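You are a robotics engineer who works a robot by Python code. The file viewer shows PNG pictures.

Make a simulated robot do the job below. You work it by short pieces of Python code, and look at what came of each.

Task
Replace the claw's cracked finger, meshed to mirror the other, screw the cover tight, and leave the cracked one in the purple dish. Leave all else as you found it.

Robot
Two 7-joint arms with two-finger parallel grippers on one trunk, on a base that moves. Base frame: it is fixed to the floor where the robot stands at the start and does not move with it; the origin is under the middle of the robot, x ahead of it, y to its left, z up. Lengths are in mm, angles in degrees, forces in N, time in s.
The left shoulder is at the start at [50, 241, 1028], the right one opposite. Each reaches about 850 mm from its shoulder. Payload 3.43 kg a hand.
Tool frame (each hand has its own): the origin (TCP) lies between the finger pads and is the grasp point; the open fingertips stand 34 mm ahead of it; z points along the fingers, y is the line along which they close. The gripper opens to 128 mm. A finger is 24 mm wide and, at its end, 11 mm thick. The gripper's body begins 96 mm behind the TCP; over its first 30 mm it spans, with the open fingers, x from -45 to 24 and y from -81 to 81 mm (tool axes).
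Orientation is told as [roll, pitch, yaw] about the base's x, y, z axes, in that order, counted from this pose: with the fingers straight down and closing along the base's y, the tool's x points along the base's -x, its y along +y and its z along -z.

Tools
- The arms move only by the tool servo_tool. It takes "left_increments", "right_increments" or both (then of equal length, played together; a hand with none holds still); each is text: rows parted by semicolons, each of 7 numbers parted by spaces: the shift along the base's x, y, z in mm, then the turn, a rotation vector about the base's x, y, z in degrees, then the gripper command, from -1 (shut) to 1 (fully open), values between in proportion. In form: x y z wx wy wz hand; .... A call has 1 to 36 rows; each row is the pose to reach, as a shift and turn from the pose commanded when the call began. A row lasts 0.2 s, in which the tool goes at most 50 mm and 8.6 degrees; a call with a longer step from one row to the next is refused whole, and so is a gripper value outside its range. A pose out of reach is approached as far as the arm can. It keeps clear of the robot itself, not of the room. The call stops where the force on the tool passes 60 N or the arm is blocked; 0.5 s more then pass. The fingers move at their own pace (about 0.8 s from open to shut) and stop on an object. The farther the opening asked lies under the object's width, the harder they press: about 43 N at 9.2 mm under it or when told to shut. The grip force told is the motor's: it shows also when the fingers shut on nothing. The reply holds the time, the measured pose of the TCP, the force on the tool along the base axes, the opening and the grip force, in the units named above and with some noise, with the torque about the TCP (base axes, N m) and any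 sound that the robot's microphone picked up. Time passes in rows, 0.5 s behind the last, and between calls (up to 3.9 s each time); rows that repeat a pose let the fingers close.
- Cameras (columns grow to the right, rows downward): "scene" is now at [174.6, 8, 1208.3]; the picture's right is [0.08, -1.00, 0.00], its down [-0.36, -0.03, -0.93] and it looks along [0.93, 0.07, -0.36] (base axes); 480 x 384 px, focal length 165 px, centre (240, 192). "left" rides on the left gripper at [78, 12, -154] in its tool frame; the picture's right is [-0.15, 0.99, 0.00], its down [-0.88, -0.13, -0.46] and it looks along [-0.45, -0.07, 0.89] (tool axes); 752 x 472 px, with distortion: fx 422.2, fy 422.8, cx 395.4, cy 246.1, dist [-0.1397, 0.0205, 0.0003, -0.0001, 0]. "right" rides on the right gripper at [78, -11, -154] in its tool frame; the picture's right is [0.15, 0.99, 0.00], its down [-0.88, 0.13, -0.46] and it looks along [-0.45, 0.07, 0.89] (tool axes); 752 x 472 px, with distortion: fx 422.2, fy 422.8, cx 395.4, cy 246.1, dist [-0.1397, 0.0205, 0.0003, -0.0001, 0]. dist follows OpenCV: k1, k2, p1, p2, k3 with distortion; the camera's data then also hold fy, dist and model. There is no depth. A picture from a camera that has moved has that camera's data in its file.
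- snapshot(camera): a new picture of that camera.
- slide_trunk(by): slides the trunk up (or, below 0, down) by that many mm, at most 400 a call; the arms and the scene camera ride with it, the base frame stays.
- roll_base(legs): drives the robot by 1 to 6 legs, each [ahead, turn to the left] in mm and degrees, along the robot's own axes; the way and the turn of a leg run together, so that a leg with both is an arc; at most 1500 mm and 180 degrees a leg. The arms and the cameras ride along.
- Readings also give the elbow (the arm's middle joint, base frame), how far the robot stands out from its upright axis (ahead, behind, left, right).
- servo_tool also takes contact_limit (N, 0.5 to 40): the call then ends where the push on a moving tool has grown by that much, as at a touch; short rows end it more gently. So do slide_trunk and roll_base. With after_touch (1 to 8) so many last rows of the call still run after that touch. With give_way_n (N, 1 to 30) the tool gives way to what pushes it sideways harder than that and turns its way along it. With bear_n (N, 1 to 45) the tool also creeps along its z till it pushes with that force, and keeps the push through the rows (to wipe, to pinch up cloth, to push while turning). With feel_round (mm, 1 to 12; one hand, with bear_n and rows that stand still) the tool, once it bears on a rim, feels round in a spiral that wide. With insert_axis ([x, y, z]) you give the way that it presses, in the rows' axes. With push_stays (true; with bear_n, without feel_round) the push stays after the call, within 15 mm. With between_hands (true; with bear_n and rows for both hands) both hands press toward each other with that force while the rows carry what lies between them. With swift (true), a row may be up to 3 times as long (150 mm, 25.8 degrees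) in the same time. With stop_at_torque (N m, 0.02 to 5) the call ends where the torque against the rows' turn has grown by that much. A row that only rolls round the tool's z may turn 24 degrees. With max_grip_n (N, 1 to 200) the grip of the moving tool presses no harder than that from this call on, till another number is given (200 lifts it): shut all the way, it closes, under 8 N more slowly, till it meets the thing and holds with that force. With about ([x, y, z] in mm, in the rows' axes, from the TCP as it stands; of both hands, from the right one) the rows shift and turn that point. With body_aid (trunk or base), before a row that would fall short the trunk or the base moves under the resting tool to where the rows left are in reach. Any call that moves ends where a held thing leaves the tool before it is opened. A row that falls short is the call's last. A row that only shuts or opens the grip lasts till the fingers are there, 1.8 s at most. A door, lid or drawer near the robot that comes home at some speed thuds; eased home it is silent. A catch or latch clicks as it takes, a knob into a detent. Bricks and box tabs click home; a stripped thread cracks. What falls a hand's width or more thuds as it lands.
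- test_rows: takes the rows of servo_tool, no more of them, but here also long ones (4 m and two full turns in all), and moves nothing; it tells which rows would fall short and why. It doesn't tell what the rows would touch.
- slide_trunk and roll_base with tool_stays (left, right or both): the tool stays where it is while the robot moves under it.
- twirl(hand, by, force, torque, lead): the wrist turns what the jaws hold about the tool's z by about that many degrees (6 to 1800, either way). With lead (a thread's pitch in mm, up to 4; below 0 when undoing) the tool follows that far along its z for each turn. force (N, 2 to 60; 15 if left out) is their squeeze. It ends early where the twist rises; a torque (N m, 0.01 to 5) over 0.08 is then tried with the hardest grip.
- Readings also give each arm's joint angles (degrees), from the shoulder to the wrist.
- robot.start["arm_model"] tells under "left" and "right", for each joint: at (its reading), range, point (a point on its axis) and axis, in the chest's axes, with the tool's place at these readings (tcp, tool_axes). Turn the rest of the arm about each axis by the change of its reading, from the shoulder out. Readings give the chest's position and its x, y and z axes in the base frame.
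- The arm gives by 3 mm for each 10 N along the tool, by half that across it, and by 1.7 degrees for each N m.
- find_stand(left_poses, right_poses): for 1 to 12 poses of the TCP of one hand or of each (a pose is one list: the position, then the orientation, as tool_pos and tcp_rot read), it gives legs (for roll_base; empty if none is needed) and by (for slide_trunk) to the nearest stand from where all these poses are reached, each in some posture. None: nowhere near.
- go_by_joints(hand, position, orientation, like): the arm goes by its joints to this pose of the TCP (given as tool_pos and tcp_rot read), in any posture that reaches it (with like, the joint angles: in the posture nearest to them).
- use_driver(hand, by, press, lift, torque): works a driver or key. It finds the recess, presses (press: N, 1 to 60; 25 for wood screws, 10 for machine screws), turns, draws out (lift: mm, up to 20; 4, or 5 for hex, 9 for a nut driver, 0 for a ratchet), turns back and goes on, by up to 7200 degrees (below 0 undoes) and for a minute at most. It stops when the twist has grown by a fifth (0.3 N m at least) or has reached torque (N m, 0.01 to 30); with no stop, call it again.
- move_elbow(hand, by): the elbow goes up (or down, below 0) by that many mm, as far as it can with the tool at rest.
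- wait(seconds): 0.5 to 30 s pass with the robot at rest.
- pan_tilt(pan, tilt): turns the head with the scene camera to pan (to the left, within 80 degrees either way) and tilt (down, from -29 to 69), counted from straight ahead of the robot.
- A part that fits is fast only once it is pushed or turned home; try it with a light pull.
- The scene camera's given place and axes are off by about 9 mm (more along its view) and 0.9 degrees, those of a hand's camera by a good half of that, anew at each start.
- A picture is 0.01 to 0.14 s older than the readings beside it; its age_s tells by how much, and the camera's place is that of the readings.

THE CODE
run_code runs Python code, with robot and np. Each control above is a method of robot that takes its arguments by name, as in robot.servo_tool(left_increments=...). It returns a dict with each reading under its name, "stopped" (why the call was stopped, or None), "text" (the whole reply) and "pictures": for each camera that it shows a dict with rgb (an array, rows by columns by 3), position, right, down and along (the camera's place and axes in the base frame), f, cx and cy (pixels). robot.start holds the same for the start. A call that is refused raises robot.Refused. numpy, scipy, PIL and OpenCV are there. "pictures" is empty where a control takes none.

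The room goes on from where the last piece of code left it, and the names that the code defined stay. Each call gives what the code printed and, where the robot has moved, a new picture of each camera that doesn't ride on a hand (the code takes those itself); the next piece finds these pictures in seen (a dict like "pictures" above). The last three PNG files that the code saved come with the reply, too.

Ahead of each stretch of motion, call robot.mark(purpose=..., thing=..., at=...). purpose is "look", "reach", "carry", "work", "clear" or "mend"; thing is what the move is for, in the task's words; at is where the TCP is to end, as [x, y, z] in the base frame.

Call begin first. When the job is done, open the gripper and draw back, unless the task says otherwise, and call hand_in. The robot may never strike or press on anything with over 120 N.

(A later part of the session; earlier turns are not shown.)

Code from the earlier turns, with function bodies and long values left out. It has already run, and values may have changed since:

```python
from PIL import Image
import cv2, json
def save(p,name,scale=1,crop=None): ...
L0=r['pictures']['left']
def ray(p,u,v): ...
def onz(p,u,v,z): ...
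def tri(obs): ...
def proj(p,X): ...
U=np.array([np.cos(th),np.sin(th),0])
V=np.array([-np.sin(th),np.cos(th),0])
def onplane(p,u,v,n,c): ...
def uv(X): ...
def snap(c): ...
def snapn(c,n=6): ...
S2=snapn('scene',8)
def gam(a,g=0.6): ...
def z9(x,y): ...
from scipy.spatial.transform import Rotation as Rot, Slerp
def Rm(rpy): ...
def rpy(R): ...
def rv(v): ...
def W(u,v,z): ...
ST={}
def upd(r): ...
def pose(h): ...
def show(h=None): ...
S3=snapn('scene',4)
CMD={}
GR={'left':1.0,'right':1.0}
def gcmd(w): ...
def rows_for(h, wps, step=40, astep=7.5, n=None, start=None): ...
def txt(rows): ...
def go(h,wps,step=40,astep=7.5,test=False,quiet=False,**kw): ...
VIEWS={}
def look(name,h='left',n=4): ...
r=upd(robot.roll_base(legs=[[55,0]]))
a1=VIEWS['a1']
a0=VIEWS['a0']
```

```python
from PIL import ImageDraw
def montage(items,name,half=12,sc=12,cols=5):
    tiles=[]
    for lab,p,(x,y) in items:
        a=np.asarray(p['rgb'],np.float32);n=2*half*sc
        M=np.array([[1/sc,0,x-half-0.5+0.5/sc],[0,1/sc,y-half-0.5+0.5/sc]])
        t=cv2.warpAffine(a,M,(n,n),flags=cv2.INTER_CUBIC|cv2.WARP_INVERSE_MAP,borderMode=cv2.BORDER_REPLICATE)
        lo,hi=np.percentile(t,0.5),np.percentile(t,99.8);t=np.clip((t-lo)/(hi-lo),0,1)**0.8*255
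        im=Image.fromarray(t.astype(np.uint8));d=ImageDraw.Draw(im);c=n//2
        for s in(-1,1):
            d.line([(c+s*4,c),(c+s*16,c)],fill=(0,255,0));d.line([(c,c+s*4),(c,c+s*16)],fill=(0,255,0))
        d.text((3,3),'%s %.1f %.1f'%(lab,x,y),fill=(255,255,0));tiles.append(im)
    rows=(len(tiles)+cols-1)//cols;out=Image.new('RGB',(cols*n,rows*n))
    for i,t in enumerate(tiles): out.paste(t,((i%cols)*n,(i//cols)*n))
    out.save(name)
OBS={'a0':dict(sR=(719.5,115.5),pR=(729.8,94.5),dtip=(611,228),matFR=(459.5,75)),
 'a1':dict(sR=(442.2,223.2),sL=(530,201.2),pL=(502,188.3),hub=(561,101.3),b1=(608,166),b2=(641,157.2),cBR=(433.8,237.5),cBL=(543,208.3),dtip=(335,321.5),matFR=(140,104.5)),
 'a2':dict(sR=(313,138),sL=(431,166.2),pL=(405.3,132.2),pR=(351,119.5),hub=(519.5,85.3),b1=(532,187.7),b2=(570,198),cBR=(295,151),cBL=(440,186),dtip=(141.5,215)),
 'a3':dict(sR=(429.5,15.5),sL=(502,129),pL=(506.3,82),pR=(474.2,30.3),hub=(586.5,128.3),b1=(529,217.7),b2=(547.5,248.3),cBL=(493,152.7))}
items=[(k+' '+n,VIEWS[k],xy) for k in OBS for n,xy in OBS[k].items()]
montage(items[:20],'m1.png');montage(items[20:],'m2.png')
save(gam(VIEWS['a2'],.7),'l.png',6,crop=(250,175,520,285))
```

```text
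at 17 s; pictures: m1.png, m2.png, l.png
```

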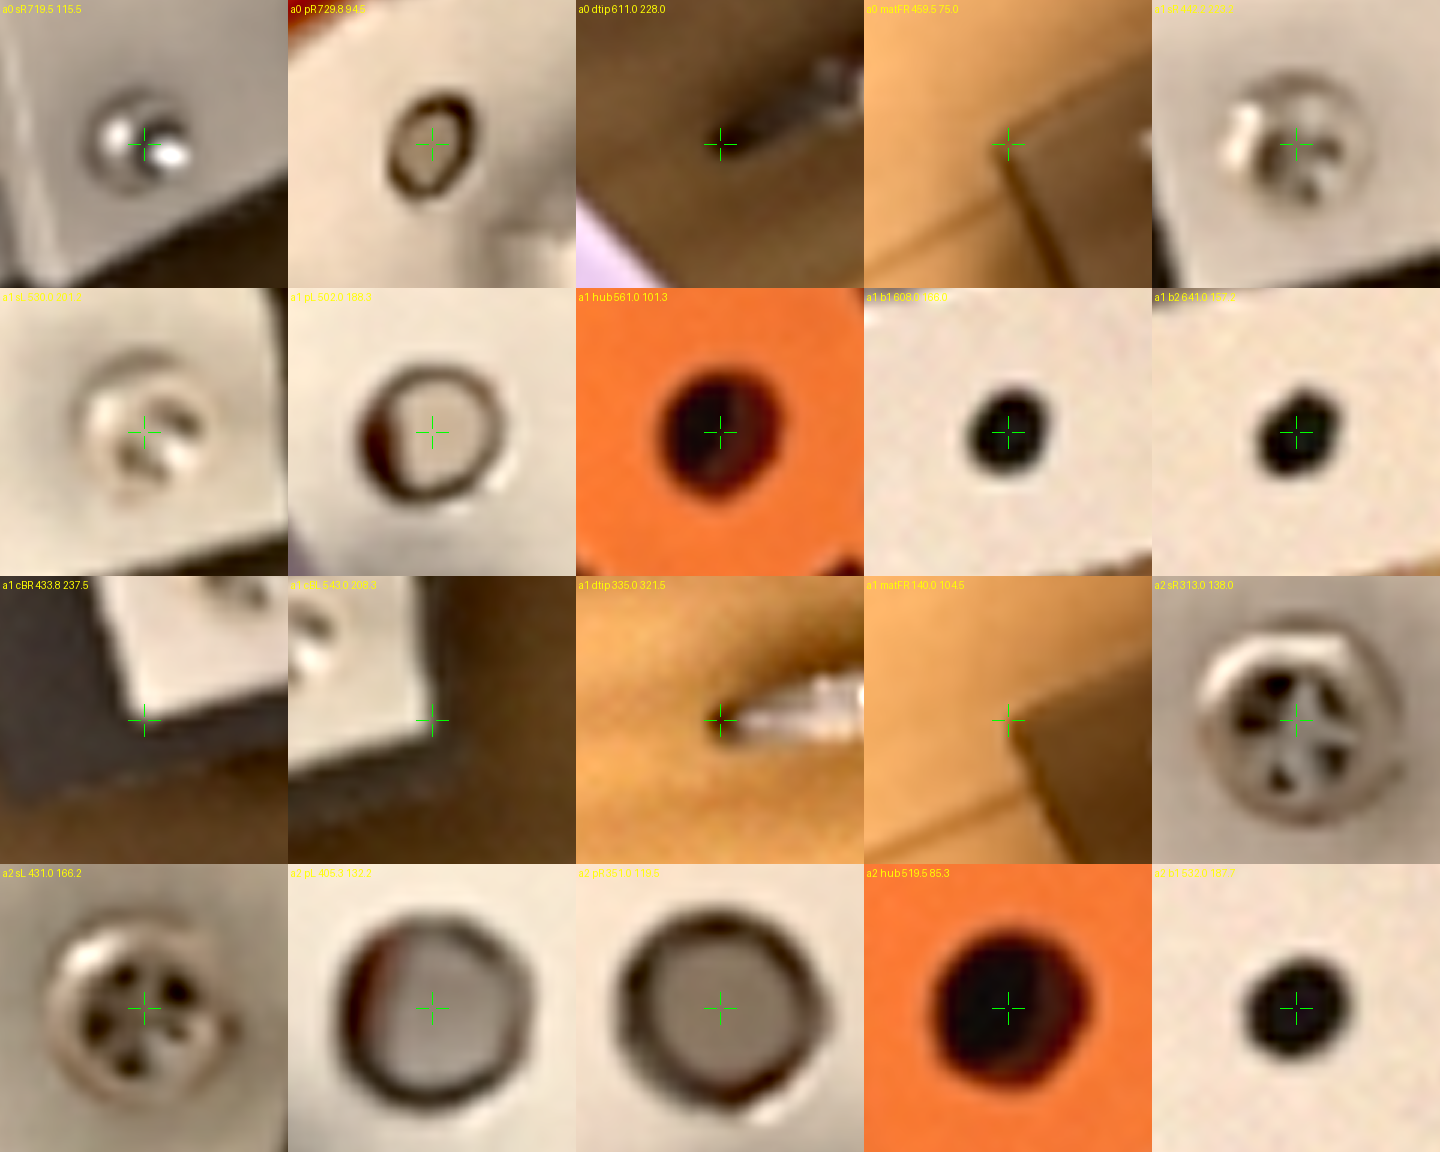

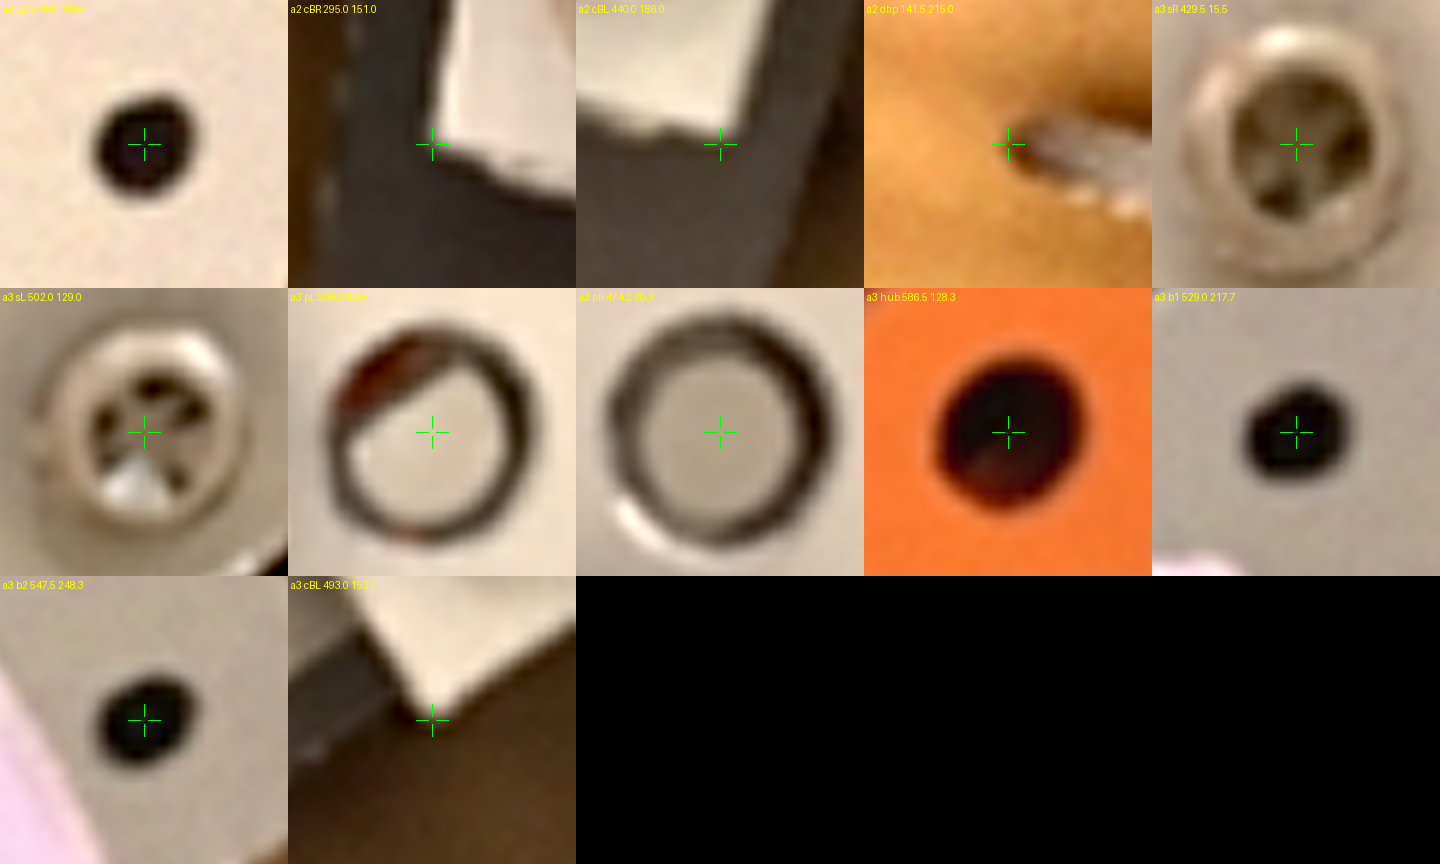

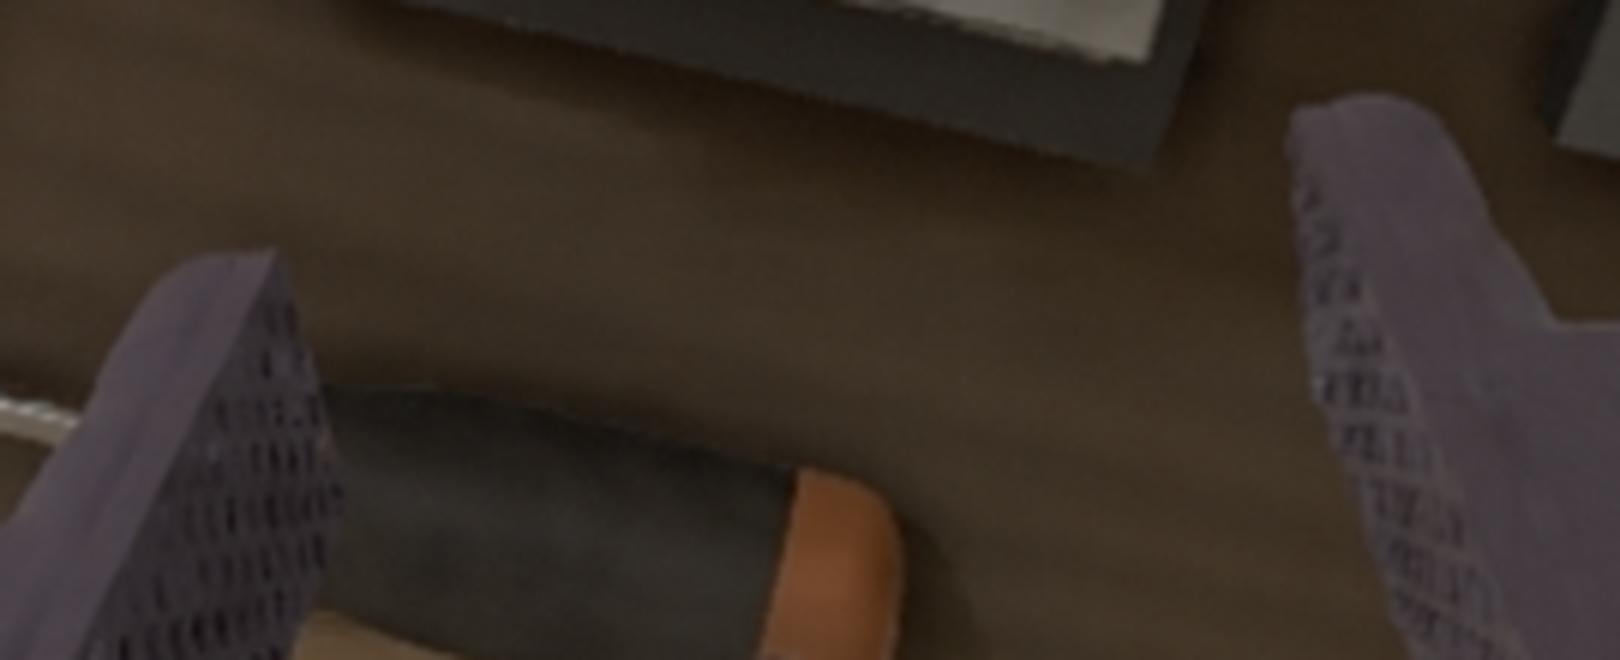

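```python
from scipy.optimize import least_squares
np.set_printoptions(precision=2,suppress=True,linewidth=160)
def camR(p):
    M=np.stack([p['right'],p['down'],p['along']],1);u,s,vt=np.linalg.svd(M);return u@vt
def nominal(h):
    vs=[p for p in VIEWS.values() if p['hand']==h]
    t=np.mean([p['tR'].T@(p['position']-p['tp']) for p in vs],0)
    Rr=Rot.from_matrix([p['tR'].T@camR(p) for p in vs]).mean().as_matrix();return t,Rr
NOM={'left':nominal('left'),'right':nominal('right')};print(NOM)
CAL={'left':np.zeros(6),'right':np.zeros(6)}
def toolcam(h,c=None):
    c=CAL[h] if c is None else c;t,Rr=NOM[h];Rr=rv(c[3:])@Rr
    return dict(position=t+c[:3],right=Rr[:,0],down=Rr[:,1],along=Rr[:,2],f=422.2,fy=422.8,cx=395.4,cy=246.1,dist=L0['dist'])
def tpose(p):
    t,Rr=NOM[p['hand']];R=camR(p)@Rr.T;return p['tp'],R
def cam(p,c=None,d=None):
    if isinstance(p,str):
        if d is None: d=DV.get(p)
        p=VIEWS[p]
    tc=toolcam(p['hand'],c);tp,R=tpose(p)
    if d is not None: tp=tp+d[:3];R=rv(d[3:])@R
    q=dict(p);q['position']=tp+R@tc['position']
    for k in('right','down','along'): q[k]=R@tc[k]
    return q
DV={}
OBS['a0']['matFR']=(458.3,75.3);OBS['a1']['cBL']=(542.8,209.5);OBS['a2']['cBL']=(441.5,185.3);OBS['a0'].pop('sR')
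OBS['a1']['sR']=(442.3,224.0);OBS['a1']['sL']=(531,201.8);OBS['a2']['sR']=(312.8,138.8);OBS['a2']['sL']=(430.8,166.9);OBS['a3']['sR']=(430,15.3);OBS['a3']['sL']=(502.5,129.3)
FT=[((1,-40),(295.7,216.2)),((-1,-40),(307.5,259)),((1,40),(466.2,192.3)),((1,-63.9),(249.3,223.5)),((-1,-63.9),(263.3,264)),((1,63.9),(516.3,186.5))]
PTS={}
def bundle(views=None,ft=True,sp=0.4,sr=0.08,verbose=True):
    vs=[k for k in (views or OBS) if VIEWS[k]['hand']=='left']
    names=sorted({n for k in vs for n in OBS[k] if sum(n in OBS[j] for j in vs)>1})
    X0=[tri([(cam(k),*OBS[k][n]) for k in vs if n in OBS[k]])[0] for n in names]
    def res(x):
        c=x[:6];a,dw,dz=x[6:9];D=x[9:9+6*len(vs)].reshape(-1,6);X=dict(zip(names,x[9+6*len(vs):].reshape(-1,3)))
        out=[c[:3]/4,c[3:]/0.5,[(a-12)/1.,dw/1.,dz/0.7],D[:,:3].ravel()/sp,D[:,3:].ravel()/sr]
        for k,d in zip(vs,D):
            q=cam(VIEWS[k],c,d);ns=[n for n in OBS[k] if n in X]
            if ns: out.append(((proj(q,[X[n] for n in ns])-np.array([OBS[k][n] for n in ns]))/np.array([[0.25 if n[0] in 'bph' else 0.6] for n in ns])).ravel())
        if ft:
            tc=toolcam('left',c)
            out.append((proj(tc,[[s*a,y+np.sign(y)*dw,34+dz] for (s,y),_ in FT])-np.array([o for _,o in FT])).ravel()/0.8)
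        return np.concatenate(out)
    s=least_squares(res,np.concatenate([CAL['left'],[12,0,0],np.zeros(6*len(vs)),np.ravel(X0)]),loss='soft_l1')
    sd=np.sqrt(np.diag(np.linalg.inv(s.jac.T@s.jac)))
    CAL['left']=s.x[:6];o=9+6*len(vs)
    for k,d in zip(vs,s.x[9:o].reshape(-1,6)): DV[k]=d
    for n,X in zip(names,s.x[o:].reshape(-1,3)): PTS[n]=X
    print('cal',s.x[:9],'sd',sd[:9],'cost',s.cost,len(s.fun))
    if verbose:
        for k in vs: print(k,DV[k])
        for n,e in zip(names,sd[o:].reshape(-1,3)): print(n,PTS[n],uv(PTS[n]),e)
        if ft: print(s.fun[-12:])
bundle(ft=False,verbose=False);bundle()
```

```text
{'left': (array([  76.97,   10.81, -153.25]), array([[-0.15, -0.88, -0.45],
       [ 0.99, -0.13, -0.07],
       [-0.  , -0.46,  0.89]])), 'right': (array([  78.11,  -11.96, -154.22]), array([[ 0.15, -0.88, -0.45],
       [ 0.99,  0.13,  0.07],
       [-0.  , -0.46,  0.89]]))}
cal [ 6.93  6.11  0.08 -0.23 -0.19 -0.1  12.    0.    0.  ] sd [1.19 1.15 4.   0.16 0.23 0.21 1.   1.   0.7 ] cost 8.958919525895519 95
cal [ 7.06  6.29  1.11 -0.21 -0.19 -0.09 11.76  0.94 -0.03] sd [0.93 0.68 1.6  0.14 0.21 0.14 0.23 0.45 0.69] cost 10.305863396478209 107
a0 [ 0.05 -0.08 -0.03 -0.02 -0.01 -0.01]
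a1 [-0.21  0.55  0.06  0.03 -0.01 -0.02]
a2 [ 0.43 -0.53 -0.17 -0.03  0.03  0.06]
a3 [-0.18  0.08  0.13  0.02 -0.   -0.03]
b1 [1202.47  182.96  817.48] [1172.35  324.05  817.48] [0.68 0.88 2.34]
b2 [1206.42  213.37  816.6 ] [1172.67  354.71  816.6 ] [0.71 1.06 2.42]
cBL [1192.91  110.76  866.67] [1171.41  251.23  866.67] [0.71 0.69 2.24]
cBR [1181.72   27.29  868.61] [1170.18  167.02  868.61] [1.23 0.7  3.29]
dtip [1259.13 -104.01  811.53] [1262.58   45.81  811.53] [1.44 0.86 2.33]
hub [1135.83  158.23  815.52] [1109.11  291.6   815.52] [0.63 0.72 2.22]
matFR [ 999.26 -159.92  803.93] [1011.17  -40.48  803.93] [1.23 0.89 2.6 ]
pL [1165.12   86.47  866.89] [1146.68  223.81  866.89] [0.64 0.49 1.92]
pR [1161.62   56.65  866.7 ] [1146.74  193.79  866.7 ] [0.67 0.45 1.95]
sL [1181.59  102.79  870.93] [1161.1   241.97  870.93] [0.68 0.59 2.08]
sR [1173.34   37.1   870.11] [1160.69  175.76  870.11] [0.73 0.48 2.09]
[ 0.45  0.17  0.07 -0.44 -0.2   0.47  0.13 -0.37 -0.55  0.69  0.09 -0.53]
at 17 s; pictures: none, as the robot has not moved
```

```python
def ortho(q,z,u0,u1,v0,v1,sc=6,grid=10,g=0.7):
    # picture: up = +u, left = +v
    if isinstance(q,str): q=cam(q)
    vs=v1-(np.arange(int((v1-v0)*sc))+.5)/sc;us=u1-(np.arange(int((u1-u0)*sc))+.5)/sc
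    VV,UU=np.meshgrid(vs,us);X=UU[...,None]*U+VV[...,None]*V+np.array([0,0,z])
    px=proj(q,X.reshape(-1,3)).reshape(*VV.shape,2).astype(np.float32)-0.5
    a=cv2.remap(np.asarray(q['rgb'],np.float32),px[...,0],px[...,1],cv2.INTER_CUBIC)
    if grid is None: return a
    a=np.clip(a/np.percentile(a,99.9),0,1)**g*255
    im=Image.fromarray(a.astype(np.uint8));d=ImageDraw.Draw(im,'RGBA')
    for v in range(int(np.ceil(v0/grid)*grid),int(v1)+1,grid):
        x=(v1-v)*sc;d.line([(x,0),(x,im.height)],fill=(0,255,255,50));d.text((x+2,0),str(v),fill=(255,255,0))
    for u in range(int(np.ceil(u0/grid)*grid),int(u1)+1,grid):
        y=(u1-u)*sc;d.line([(0,y),(im.width,y)],fill=(0,255,255,50));d.text((0,y+1),str(u),fill=(255,255,0))
    return im
def stack(ims,name,vert=True):
    w=max(i.width for i in ims) if vert else sum(i.width for i in ims);h=sum(i.height for i in ims) if vert else max(i.height for i in ims)
    o=Image.new('RGB',(w,h));k=0
    for i in ims: o.paste(i,(0,k) if vert else (k,0));k+=i.height if vert else i.width
    o.save(name)
stack([ortho(k,818,1235,1300,30,270) for k in('a1','a2','a3')],'m1.png')
stack([ortho(k,867,1120,1185,155,265,sc=10) for k in('a2','a3')],'m2.png')
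print(uv(tri([(cam('a3'),515/2,175/2),(cam('a1'),867/2,608/2),(cam('a0'),1373/2,390/2)])[0]))
print(uv(tri([(cam('a3'),682/2,415/2),(cam('a2'),757/2,578/2)])[0]))
```

```text
[1265.66  146.22  816.6 ]
[1267.35  234.85  837.02]
at 17 s; pictures: m1.png, m2.png
```

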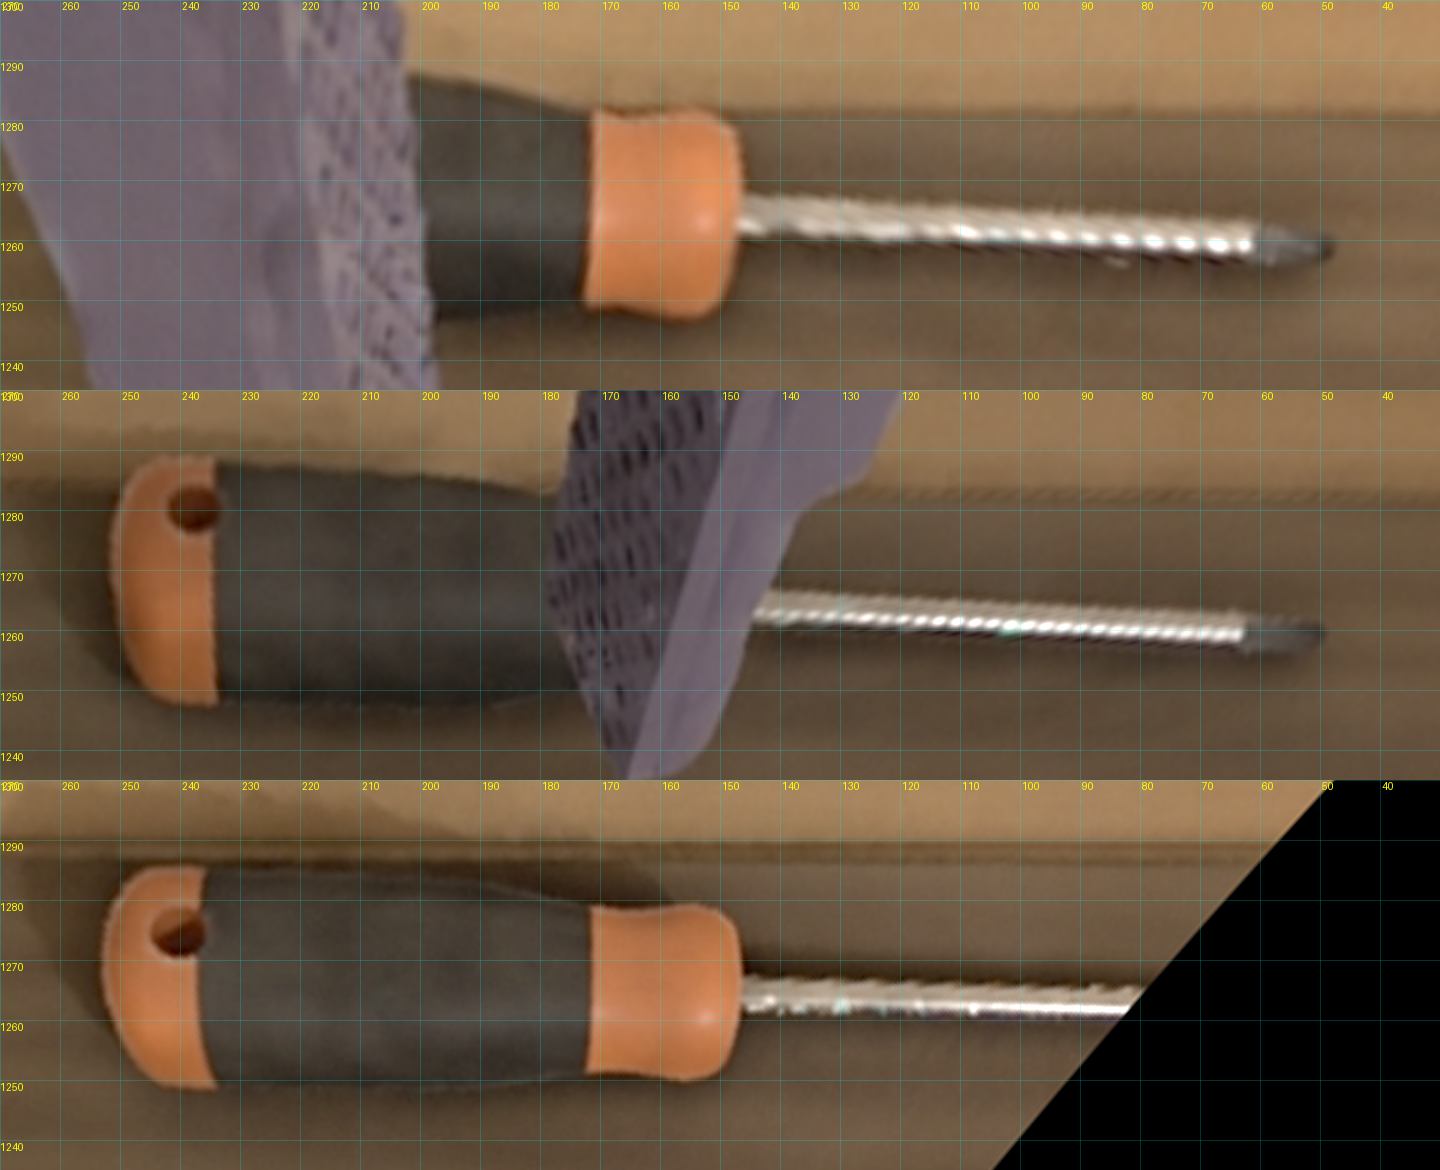

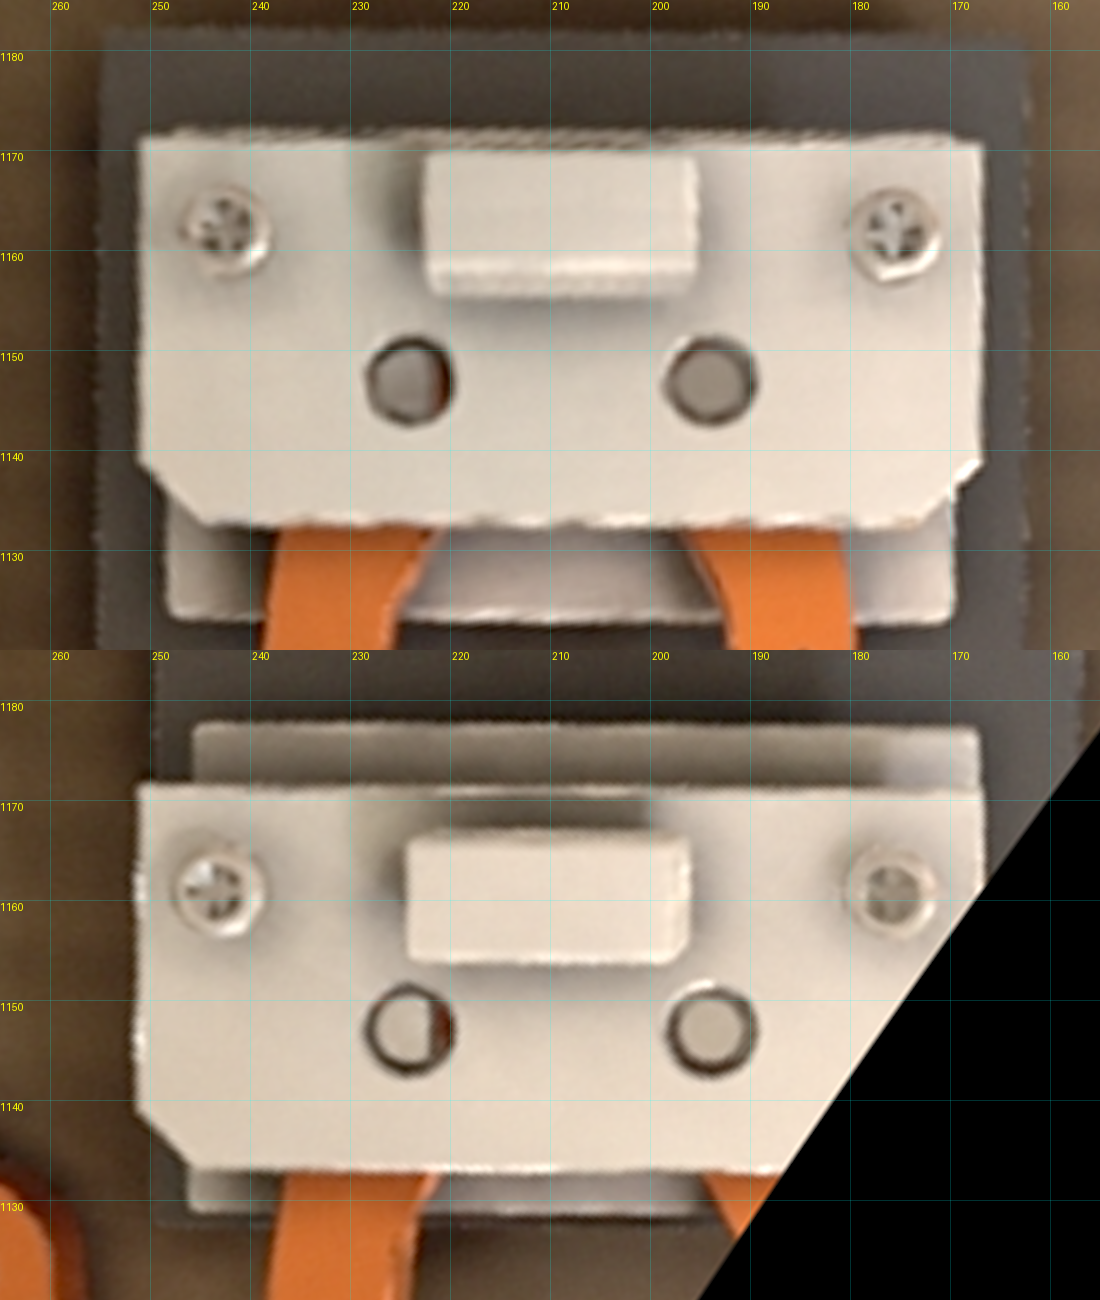

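```python
DRV_BUTT=W(1266.4,251.5,823);DRV_TIP=PTS['dtip'].copy()
d=DRV_TIP-DRV_BUTT;print(np.linalg.norm(d));d/=np.linalg.norm(d)
YAWD=np.degrees(np.arctan2(d[1],d[0]))+180;print(YAWD)
PG=DRV_BUTT+d*21;PG[2]=843
go('left',[(PG+[0,0,48],Rm([0,0,YAWD]),gcmd(58))])
look('a4');save(gam(VIEWS['a4'],.7),'l.png',2)
hd=np.radians(-29.2);A=np.array([np.cos(hd),np.sin(hd),0]);B=np.array([-np.sin(hd),np.cos(hd),0]);C0=np.array([555,-194,0.])
HO=C0+A*440+B*160+[0,0,985];print(HO,uv(HO))
zr=np.array([np.cos(np.radians(25)),np.sin(np.radians(25)),0]);dh=np.array([zr[1],-zr[0],0]);up=np.array([0,0,1.])
def frame(x,z): return np.stack([x,np.cross(z,x),z],1)
RH1=frame(-dh,zr);RH2=frame(up,zr);print(rpy(RH1),rpy(RH2))
go('right',[(HO-zr*80,RH1,0,1),(HO,RH1,0,1),(HO,RH2,0,1)],test=True)
show('right')
```

```text
206.0442760073655
82.13685592495789
left pos [1284.1, 79.2, 890.0] uv [1265.69  230.69  890.  ] rot [0.2, 0.2, 82.3] F [-0.2, -0.2, 0.2] T [0.05, 0.02, 0.02] w 58.1 g 0.2 
   J [84.2, 59.9, -91.6, 45.4, -87.3, 83.4, -83.3] elbow uv [ 968.48  250.23 1160.6 ]
stopped None clock 18.1 chest [555.3, -194.0, 1178.5]
  > left joints allow a turn about the tool's z of: [90.0, -250.0]
  > stops so far: 1
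[1017.14 -268.99  985.  ] [1041.84 -146.66  985.  ]
solution.py:74: UserWarning: Gimbal lock detected. Setting third angle to zero since it is not possible to uniquely determine all angles.
[ 90.   0. -65.] [155.  90.   0.]
3 right hand would fall short: row 3 (row 3: the arm would meet the robot's body; short by 0.0 mm and 16.0 degrees; another posture of the arm reaches the last pose; with body_aid the robot looks for a place from which the rows are in reach)
right pos [808.3, -467.7, 1142.9] uv [ 857.99 -368.7  1142.9 ] rot [0.1, 0.0, -29.1] F [0.0, -0.6, -0.1] T [0.04, 0.03, 0.01] w 128.2 g 0.2 
   J [109.8, 33.0, -74.0, 109.5, -64.2, 108.4, -96.7] elbow uv [ 703.59 -607.57 1275.3 ]
stopped None clock 18.1 chest [555.3, -194.0, 1178.5]
  > left joints allow a turn about the tool's z of: [90.0, -250.0]
  > stops so far: 1
at 18 s; pictures: scene, l.png
```

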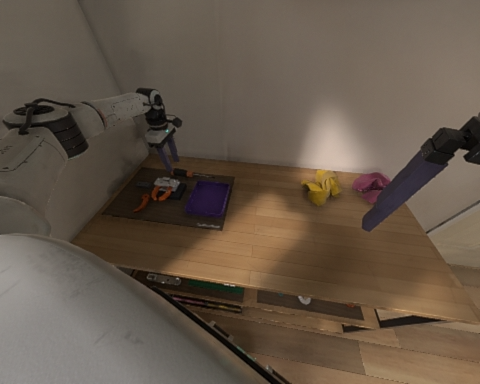

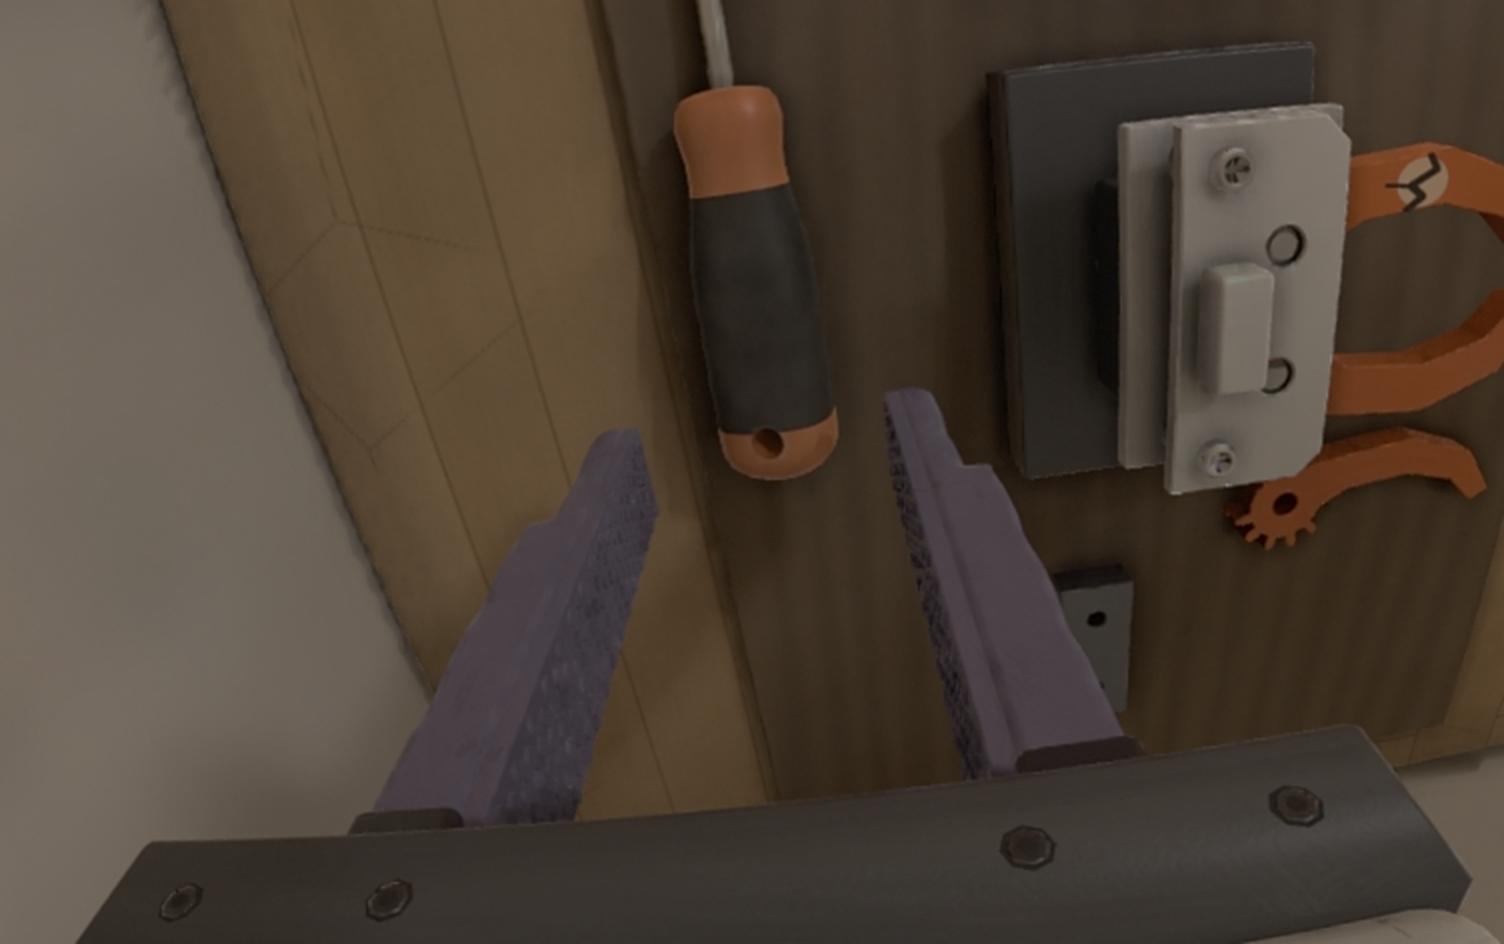

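```python
import warnings;warnings.filterwarnings('ignore')
OBS['a4']=dict(pR=(642.7,122.5),hub=(642.7,251.5),b1=(548.3,309.5),sR=(617.7,84.5),sL=(610.3,230.8),cBL=(585.5,246.8))
montage([(n,VIEWS['a4'],xy) for n,xy in OBS['a4'].items()],'m1.png',cols=3)
for n in OBS['a4']: print(n,proj(cam('a4'),PTS[n]),OBS['a4'][n])
bundle()
AM=robot.start['arm_model']
def fk(h,q):
    m=AM[h];R=np.eye(3);t=np.zeros(3);pts=[]
    for i in range(7):
        p=np.array(m['point'][i]);pts.append(R@p+t);Ri=rv(np.array(m['axis'][i])*(q[i]-m['at'][i]))
        t=R@(p-Ri@p)+t;R=R@Ri
    Cw=np.array(ST['chest axes']).T;c=np.array(ST['chest position'])
    return c+Cw@(R@np.array(m['tcp'])+t),Cw@R@np.array(m['tool_axes']).T,np.array(pts)
for h in('left','right'):
    p,R,_=fk(h,ST[h+'_joint angles']);print(p-pose(h)[0],rpy(R))
def ik(h,p,R,q0,w=0.02):
    rg=np.array(AM[h]['range'])
    def f(q):
        a,b,_=fk(h,q);return np.concatenate([a-p,3*Rot.from_matrix(b@R.T).as_rotvec(degrees=True),w*(q-q0)])
    s=least_squares(f,np.clip(q0,rg[:,0]+1,rg[:,1]-1),bounds=(rg[:,0],rg[:,1]));return s.x,np.linalg.norm(s.fun[:6])
for (a,b,z,ang) in [(440,160,985,25),(480,160,985,25),(500,180,1000,20),(520,180,1000,15),(500,150,1000,10),(500,200,1000,35),(520,220,1000,25)]:
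    HO=C0+A*a+B*b+[0,0,z];zr=np.array([np.cos(np.radians(ang)),np.sin(np.radians(ang)),0]);dh=np.array([zr[1],-zr[0],0])
    RH1=frame(-dh,zr);RH2=frame(up,zr);print((a,b,z,ang),uv(HO))
    go('right',[(HO-zr*80,RH1,0,1),(HO,RH1,0,1),(HO,RH2,0,1),(HO,RH1,0,1)],test=True)
    rows,_=rows_for('right',[(HO-zr*80,RH1,0,8),(HO,RH1,0,1),(HO,RH2,0,3)]);q=np.array(ST['right_joint angles']);p0,Rr=pose('right')
    for i,rw in enumerate(rows):
        q,e=ik('right',p0+rw[:3],rv(rw[3:6])@Rr,q)
        if i in(8,11): print('    ',q.round(),round(e,1),fk('right',q)[2][3].round())
```

```text
pR [[640.62 120.78]] (642.7, 122.5)
hub [[641.42 250.92]] (642.7, 251.5)
b1 [[547.03 308.77]] (548.3, 309.5)
sR [[615.45  82.45]] (617.7, 84.5)
sL [[608.42 229.57]] (610.3, 230.8)
cBL [[582.94 246.06]] (585.5, 246.8)
cal [ 7.79  6.29  0.39 -0.22 -0.28 -0.12 11.84  1.17 -0.01] sd [0.73 0.62 1.48 0.13 0.18 0.13 0.22 0.41 0.69] cost 12.06247616235412 125
a0 [ 0.06 -0.04 -0.01 -0.01 -0.01 -0.  ]
a1 [-0.18  0.34  0.02  0.02 -0.01 -0.02]
a2 [ 0.44 -0.56 -0.14 -0.04  0.03  0.08]
a3 [-0.52  0.44  0.08  0.02  0.   -0.03]
a4 [ 0.14 -0.21  0.04  0.01 -0.   -0.01]
b1 [1201.81  182.6   819.34] [1171.74  323.61  819.34] [0.46 0.68 1.61]
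b2 [1205.71  212.88  818.53] [1172.03  354.14  818.53] [0.52 0.87 1.8 ]
cBL [1192.13  110.37  868.63] [1170.67  250.75  868.63] [0.49 0.56 1.5 ]
cBR [1181.22   27.36  870.1 ] [1169.67  167.03  870.1 ] [1.16 0.66 3.09]
dtip [1258.77 -103.67  813.02] [1262.19   46.1   813.02] [1.3  0.79 1.96]
hub [1135.38  157.85  817.36] [1108.7   291.17  817.36] [0.55 0.6  1.58]
matFR [ 999.29 -159.71  805.11] [1011.17  -40.26  805.11] [1.17 0.82 2.3 ]
pL [1164.58   86.36  868.46] [1146.17  223.64  868.46] [0.51 0.42 1.46]
pR [1161.12   56.65  868.34] [1146.25  193.74  868.34] [0.54 0.4  1.41]
sL [1180.98  102.63  872.52] [1160.52  241.74  872.52] [0.5  0.49 1.45]
sR [1172.82   37.2   871.73] [1160.17  175.81  871.73] [0.57 0.42 1.46]
[ 0.3   0.18 -0.06 -0.36 -0.09  0.52  0.23 -0.42 -0.42  0.7  -0.1  -0.42]
[ 0.36  0.61 -0.07] [ 0.18  0.09 82.3 ]
[ 0.46  0.4  -0.43] [  0.07  -0.04 -29.19]
(440, 160, 985, 25) [1041.84 -146.66  985.  ]
4 right hand would fall short: row 3 (row 3: the arm would meet the robot's body; short by 0.0 mm and 16.0 degrees; another posture of the arm reaches the last pose; with body_aid the robot looks for a place from which the rows are in reach)
     [  12.    5.  -48.  111. -164.   25.  -92.] 0.0 [ 129. -255. -300.]
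     [  -5.  -16.  -30.  111. -141.   39.  -50.] 0.0 [  42. -146. -296.]
(480, 160, 985, 25) [1078.82 -161.91  985.  ]
4 right hand would fall short: row 3 (row 3: the arm would meet the robot's body; short by 0.0 mm and 11.0 degrees; another posture of the arm reaches the last pose; with body_aid the robot looks for a place from which the rows are in reach)
     [  22.    8.  -51.  104. -164.   21.  -83.] 0.0 [ 177. -268. -282.]
     [   6.  -11.  -31.  104. -139.   34.  -43.] 0.0 [  97. -172. -299.]
(500, 180, 1000, 20) [1104.93 -151.04 1000.  ]
4 right hand would fall short: row 2, 3, 4 (row 2: the arm would meet the robot's body; short by 36.0 mm and 0.0 degrees; another posture of the arm reaches the last pose; with body_aid the robot looks for a place from which the rows are in reach)
     [  16.   -6.  -42.  100. -164.   26.  -98.] 0.0 [ 147. -195. -292.]
     [   4.  -23.  -27.  100. -148.   35.  -47.] 0.0 [  86. -112. -280.]
(520, 180, 1000, 15) [1123.42 -158.66 1000.  ]
4 every row is in reach
     [  10.  -17.  -34.   97. -164.   27. -112.] 0.0 [ 117. -142. -286.]
     [   6.  -23.  -29.   97. -157.   30.  -38.] 0.0 [  96. -111. -278.]
(500, 150, 1000, 10) [1093.5  -178.77 1000.  ]
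4 right hand would fall short: row 1, 2, 3, 4 (row 1: joint 5 at its end (1 is at the shoulder); short by 65.0 mm and 24.0 degrees; another posture of the arm reaches the last pose; with body_aid the robot looks for a place from which the rows are in reach)
     [  -2.  -23.  -30.  105. -164.   29. -125.] 0.6 [  57. -111. -282.]
     [  -2.  -23.  -30.  105. -164.   29.  -35.] 0.6 [  57. -111. -282.]
(500, 200, 1000, 35) [1112.55 -132.55 1000.  ]
4 every row is in reach
     [  42.   10.  -65.   92. -147.   11.  -81.] 0.0 [ 263. -279. -223.]
     [  26.   -2.  -43.   92. -123.   27.  -36.] 0.0 [ 198. -219. -272.]
(520, 220, 1000, 25) [1138.67 -121.68 1000.  ]
4 every row is in reach
     [  30.   -3.  -52.   89. -164.   20.  -84.] 0.0 [ 215. -209. -261.]
     [  14.  -22.  -29.   89. -141.   32.  -46.] 0.0 [ 135. -117. -272.]
at 18 s; pictures: scene, m1.png
```

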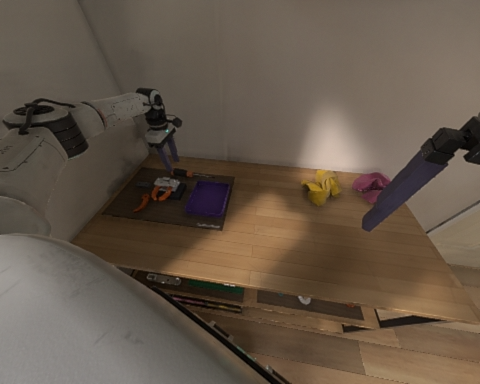

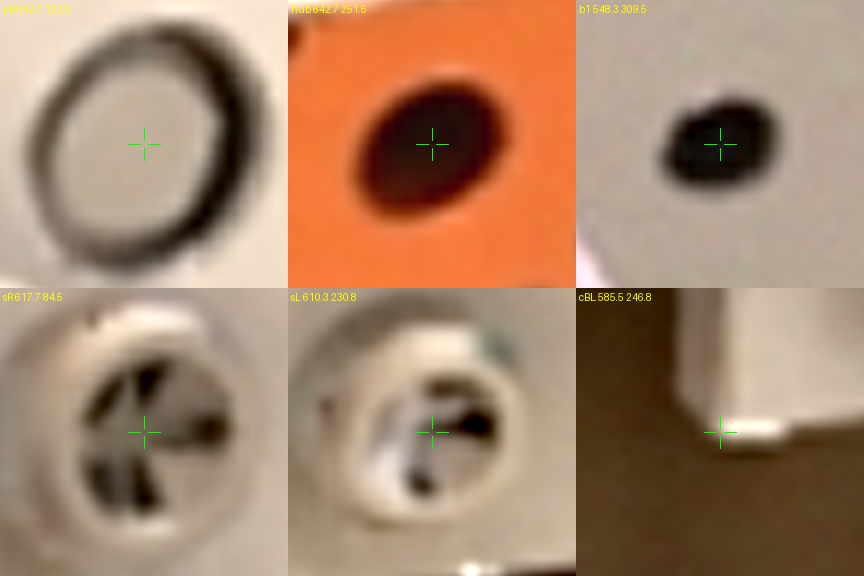

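```python
for (a,b,z,ang) in [(480,180,1010,50),(480,180,1010,61),(460,200,1010,61),(480,220,1010,65),(480,200,1010,75),(450,200,1020,75)]:
    HO=C0+A*a+B*b+[0,0,z];zr=np.array([np.cos(np.radians(ang)),np.sin(np.radians(ang)),0]);dh=np.array([zr[1],-zr[0],0])
    RH1=frame(-dh,zr);RH2=frame(up,zr);print((a,b,z,ang),uv(HO),np.degrees(Rot.from_matrix(RH1@pose('right')[1].T).magnitude()))
    go('right',[(HO-zr*80,RH1,0,1),(HO,RH1,0,1),(HO,RH2,0,1),(HO,RH1,0,1)],test=True)
    rows,_=rows_for('right',[(HO-zr*80,RH1,0,16),(HO,RH1,0,1),(HO,RH2,0,3)]);q=np.array(ST['right_joint angles']);p0,Rr=pose('right')
    for i,rw in enumerate(rows):
        q,e=ik('right',p0+rw[:3],rv(rw[3:6])@Rr,q)
        if i in(7,11,16,19): print('    ',q.round(),round(e,1),fk('right',q)[2][3].round())
```

```text
(480, 180, 1010, 50) [1086.44 -143.42 1010.  ] 90.41775062570977
4 every row is in reach
     [  83.   44.  -69.  118.  -80.   62. -103.] 0.0 [ 285. -443.  -22.]
     [  64.   42.  -68.  115.  -84.   36. -114.] 0.0 [ 272. -435.  -98.]
     [  44.   14.  -60.   90.  -73.   23. -151.] 0.0 [ 269. -300. -212.]
     [ 55.  19. -76.  90. -40.  13. -83.] 0.0 [ 300. -322. -166.]
(480, 180, 1010, 61) [1086.44 -143.42 1010.  ] 89.90004370944108
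4 every row is in reach
     [  82.   42.  -68.  111.  -73.   66. -113.] 0.0 [ 292. -433.  -28.]
     [  63.   37.  -63.  104.  -69.   47. -133.] 0.0 [ 282. -415. -110.]
     [  46.   10.  -56.   79.  -59.   40. -165.] 0.0 [ 281. -279. -205.]
     [ 57.  15. -72.  79. -34.  32. -88.] 0.0 [ 308. -303. -162.]
(460, 200, 1010, 61) [1075.57 -117.3  1010.  ] 89.90004370944108
4 every row is in reach
     [  82.   41.  -68.  113.  -74.   65. -110.] 0.0 [ 295. -430.  -27.]
     [  63.   37.  -64.  107.  -72.   45. -128.] 0.0 [ 285. -411. -111.]
     [  45.    9.  -57.   82.  -63.   37. -162.] 0.0 [ 277. -272. -210.]
     [ 56.  14. -73.  82. -37.  28. -87.] 0.0 [ 307. -296. -166.]
(480, 220, 1010, 65) [1101.68 -106.43 1010.  ] 89.97344417906464
4 every row is in reach
     [  82.   37.  -68.  107.  -73.   67. -114.] 0.0 [ 306. -414.  -29.]
     [  64.   31.  -63.   98.  -69.   50. -134.] 0.0 [ 301. -384. -114.]
     [  49.    2.  -55.   68.  -59.   46. -169.] 0.0 [ 291. -235. -196.]
     [ 57.   6. -70.  68. -37.  38. -88.] 0.0 [ 315. -256. -162.]
(480, 200, 1010, 75) [1094.06 -124.93 1010.  ] 90.76463233038183
4 every row is in reach
     [  81.   36.  -67.  101.  -67.   72. -122.] 0.0 [ 310. -407.  -32.]
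     [  64.   27.  -61.   88.  -60.   62. -146.] 0.0 [ 310. -368. -113.]
     [  49.   -4.  -43.   56.  -64.   67. -172.] 0.0 [ 294. -205. -189.]
     [ 53.  -1. -53.  56. -52.  62. -85.] 0.0 [ 306. -222. -175.]
(450, 200, 1020, 75) [1066.33 -113.49 1020.  ] 90.76463233038183
4 every row is in reach
     [  82.   37.  -66.  105.  -67.   71. -120.] 0.0 [ 307. -413.  -30.]
     [  64.   30.  -61.   94.  -61.   59. -142.] 0.0 [ 304. -380. -112.]
     [  51.    4.  -56.   68.  -53.   56. -170.] 0.0 [ 299. -245. -186.]
     [ 60.   8. -71.  68. -33.  49. -89.] 0.0 [ 321. -266. -150.]
at 18 s; pictures: scene
```

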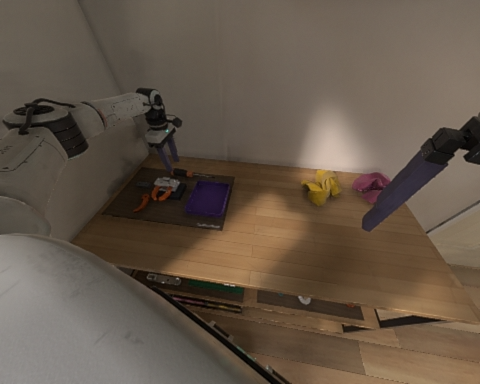

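```python
PG=W(1266.0,230.3,844);RG=Rm([0,0,YAWD])
robot.mark(purpose='reach',thing='screwdriver',at=list(PG))
go('left',[(PG,RG,gcmd(58),3),(PG,RG,-1,1),(PG,RG,-1,1)])
look('d0');PICK=pose('left')
save(gam(VIEWS['d0'],.7),'l.png',2)
```

```text
left pos [1284.3, 78.0, 844.1] uv [1266.03  229.52  844.1 ] rot [0.0, 0.1, 82.1] F [-1.2, -0.5, 0.8] T [0.02, 0.02, 0.02] w 32.5 g 42.8 
   J [78.3, 57.4, -91.2, 41.4, -85.6, 78.0, -85.3] elbow uv [ 975.03  241.75 1139.2 ]
stopped None clock 20.0 chest [555.1, -193.9, 1178.5]
  > left_mean force: [-0.18, 0.12, 0.09]
  > right_mean force: [0.01, 0.12, 0.45]
  > left joints allow a turn about the tool's z of: [80.0, -250.0]
  > stops so far: 1
at 20 s; pictures: scene, l.png
```

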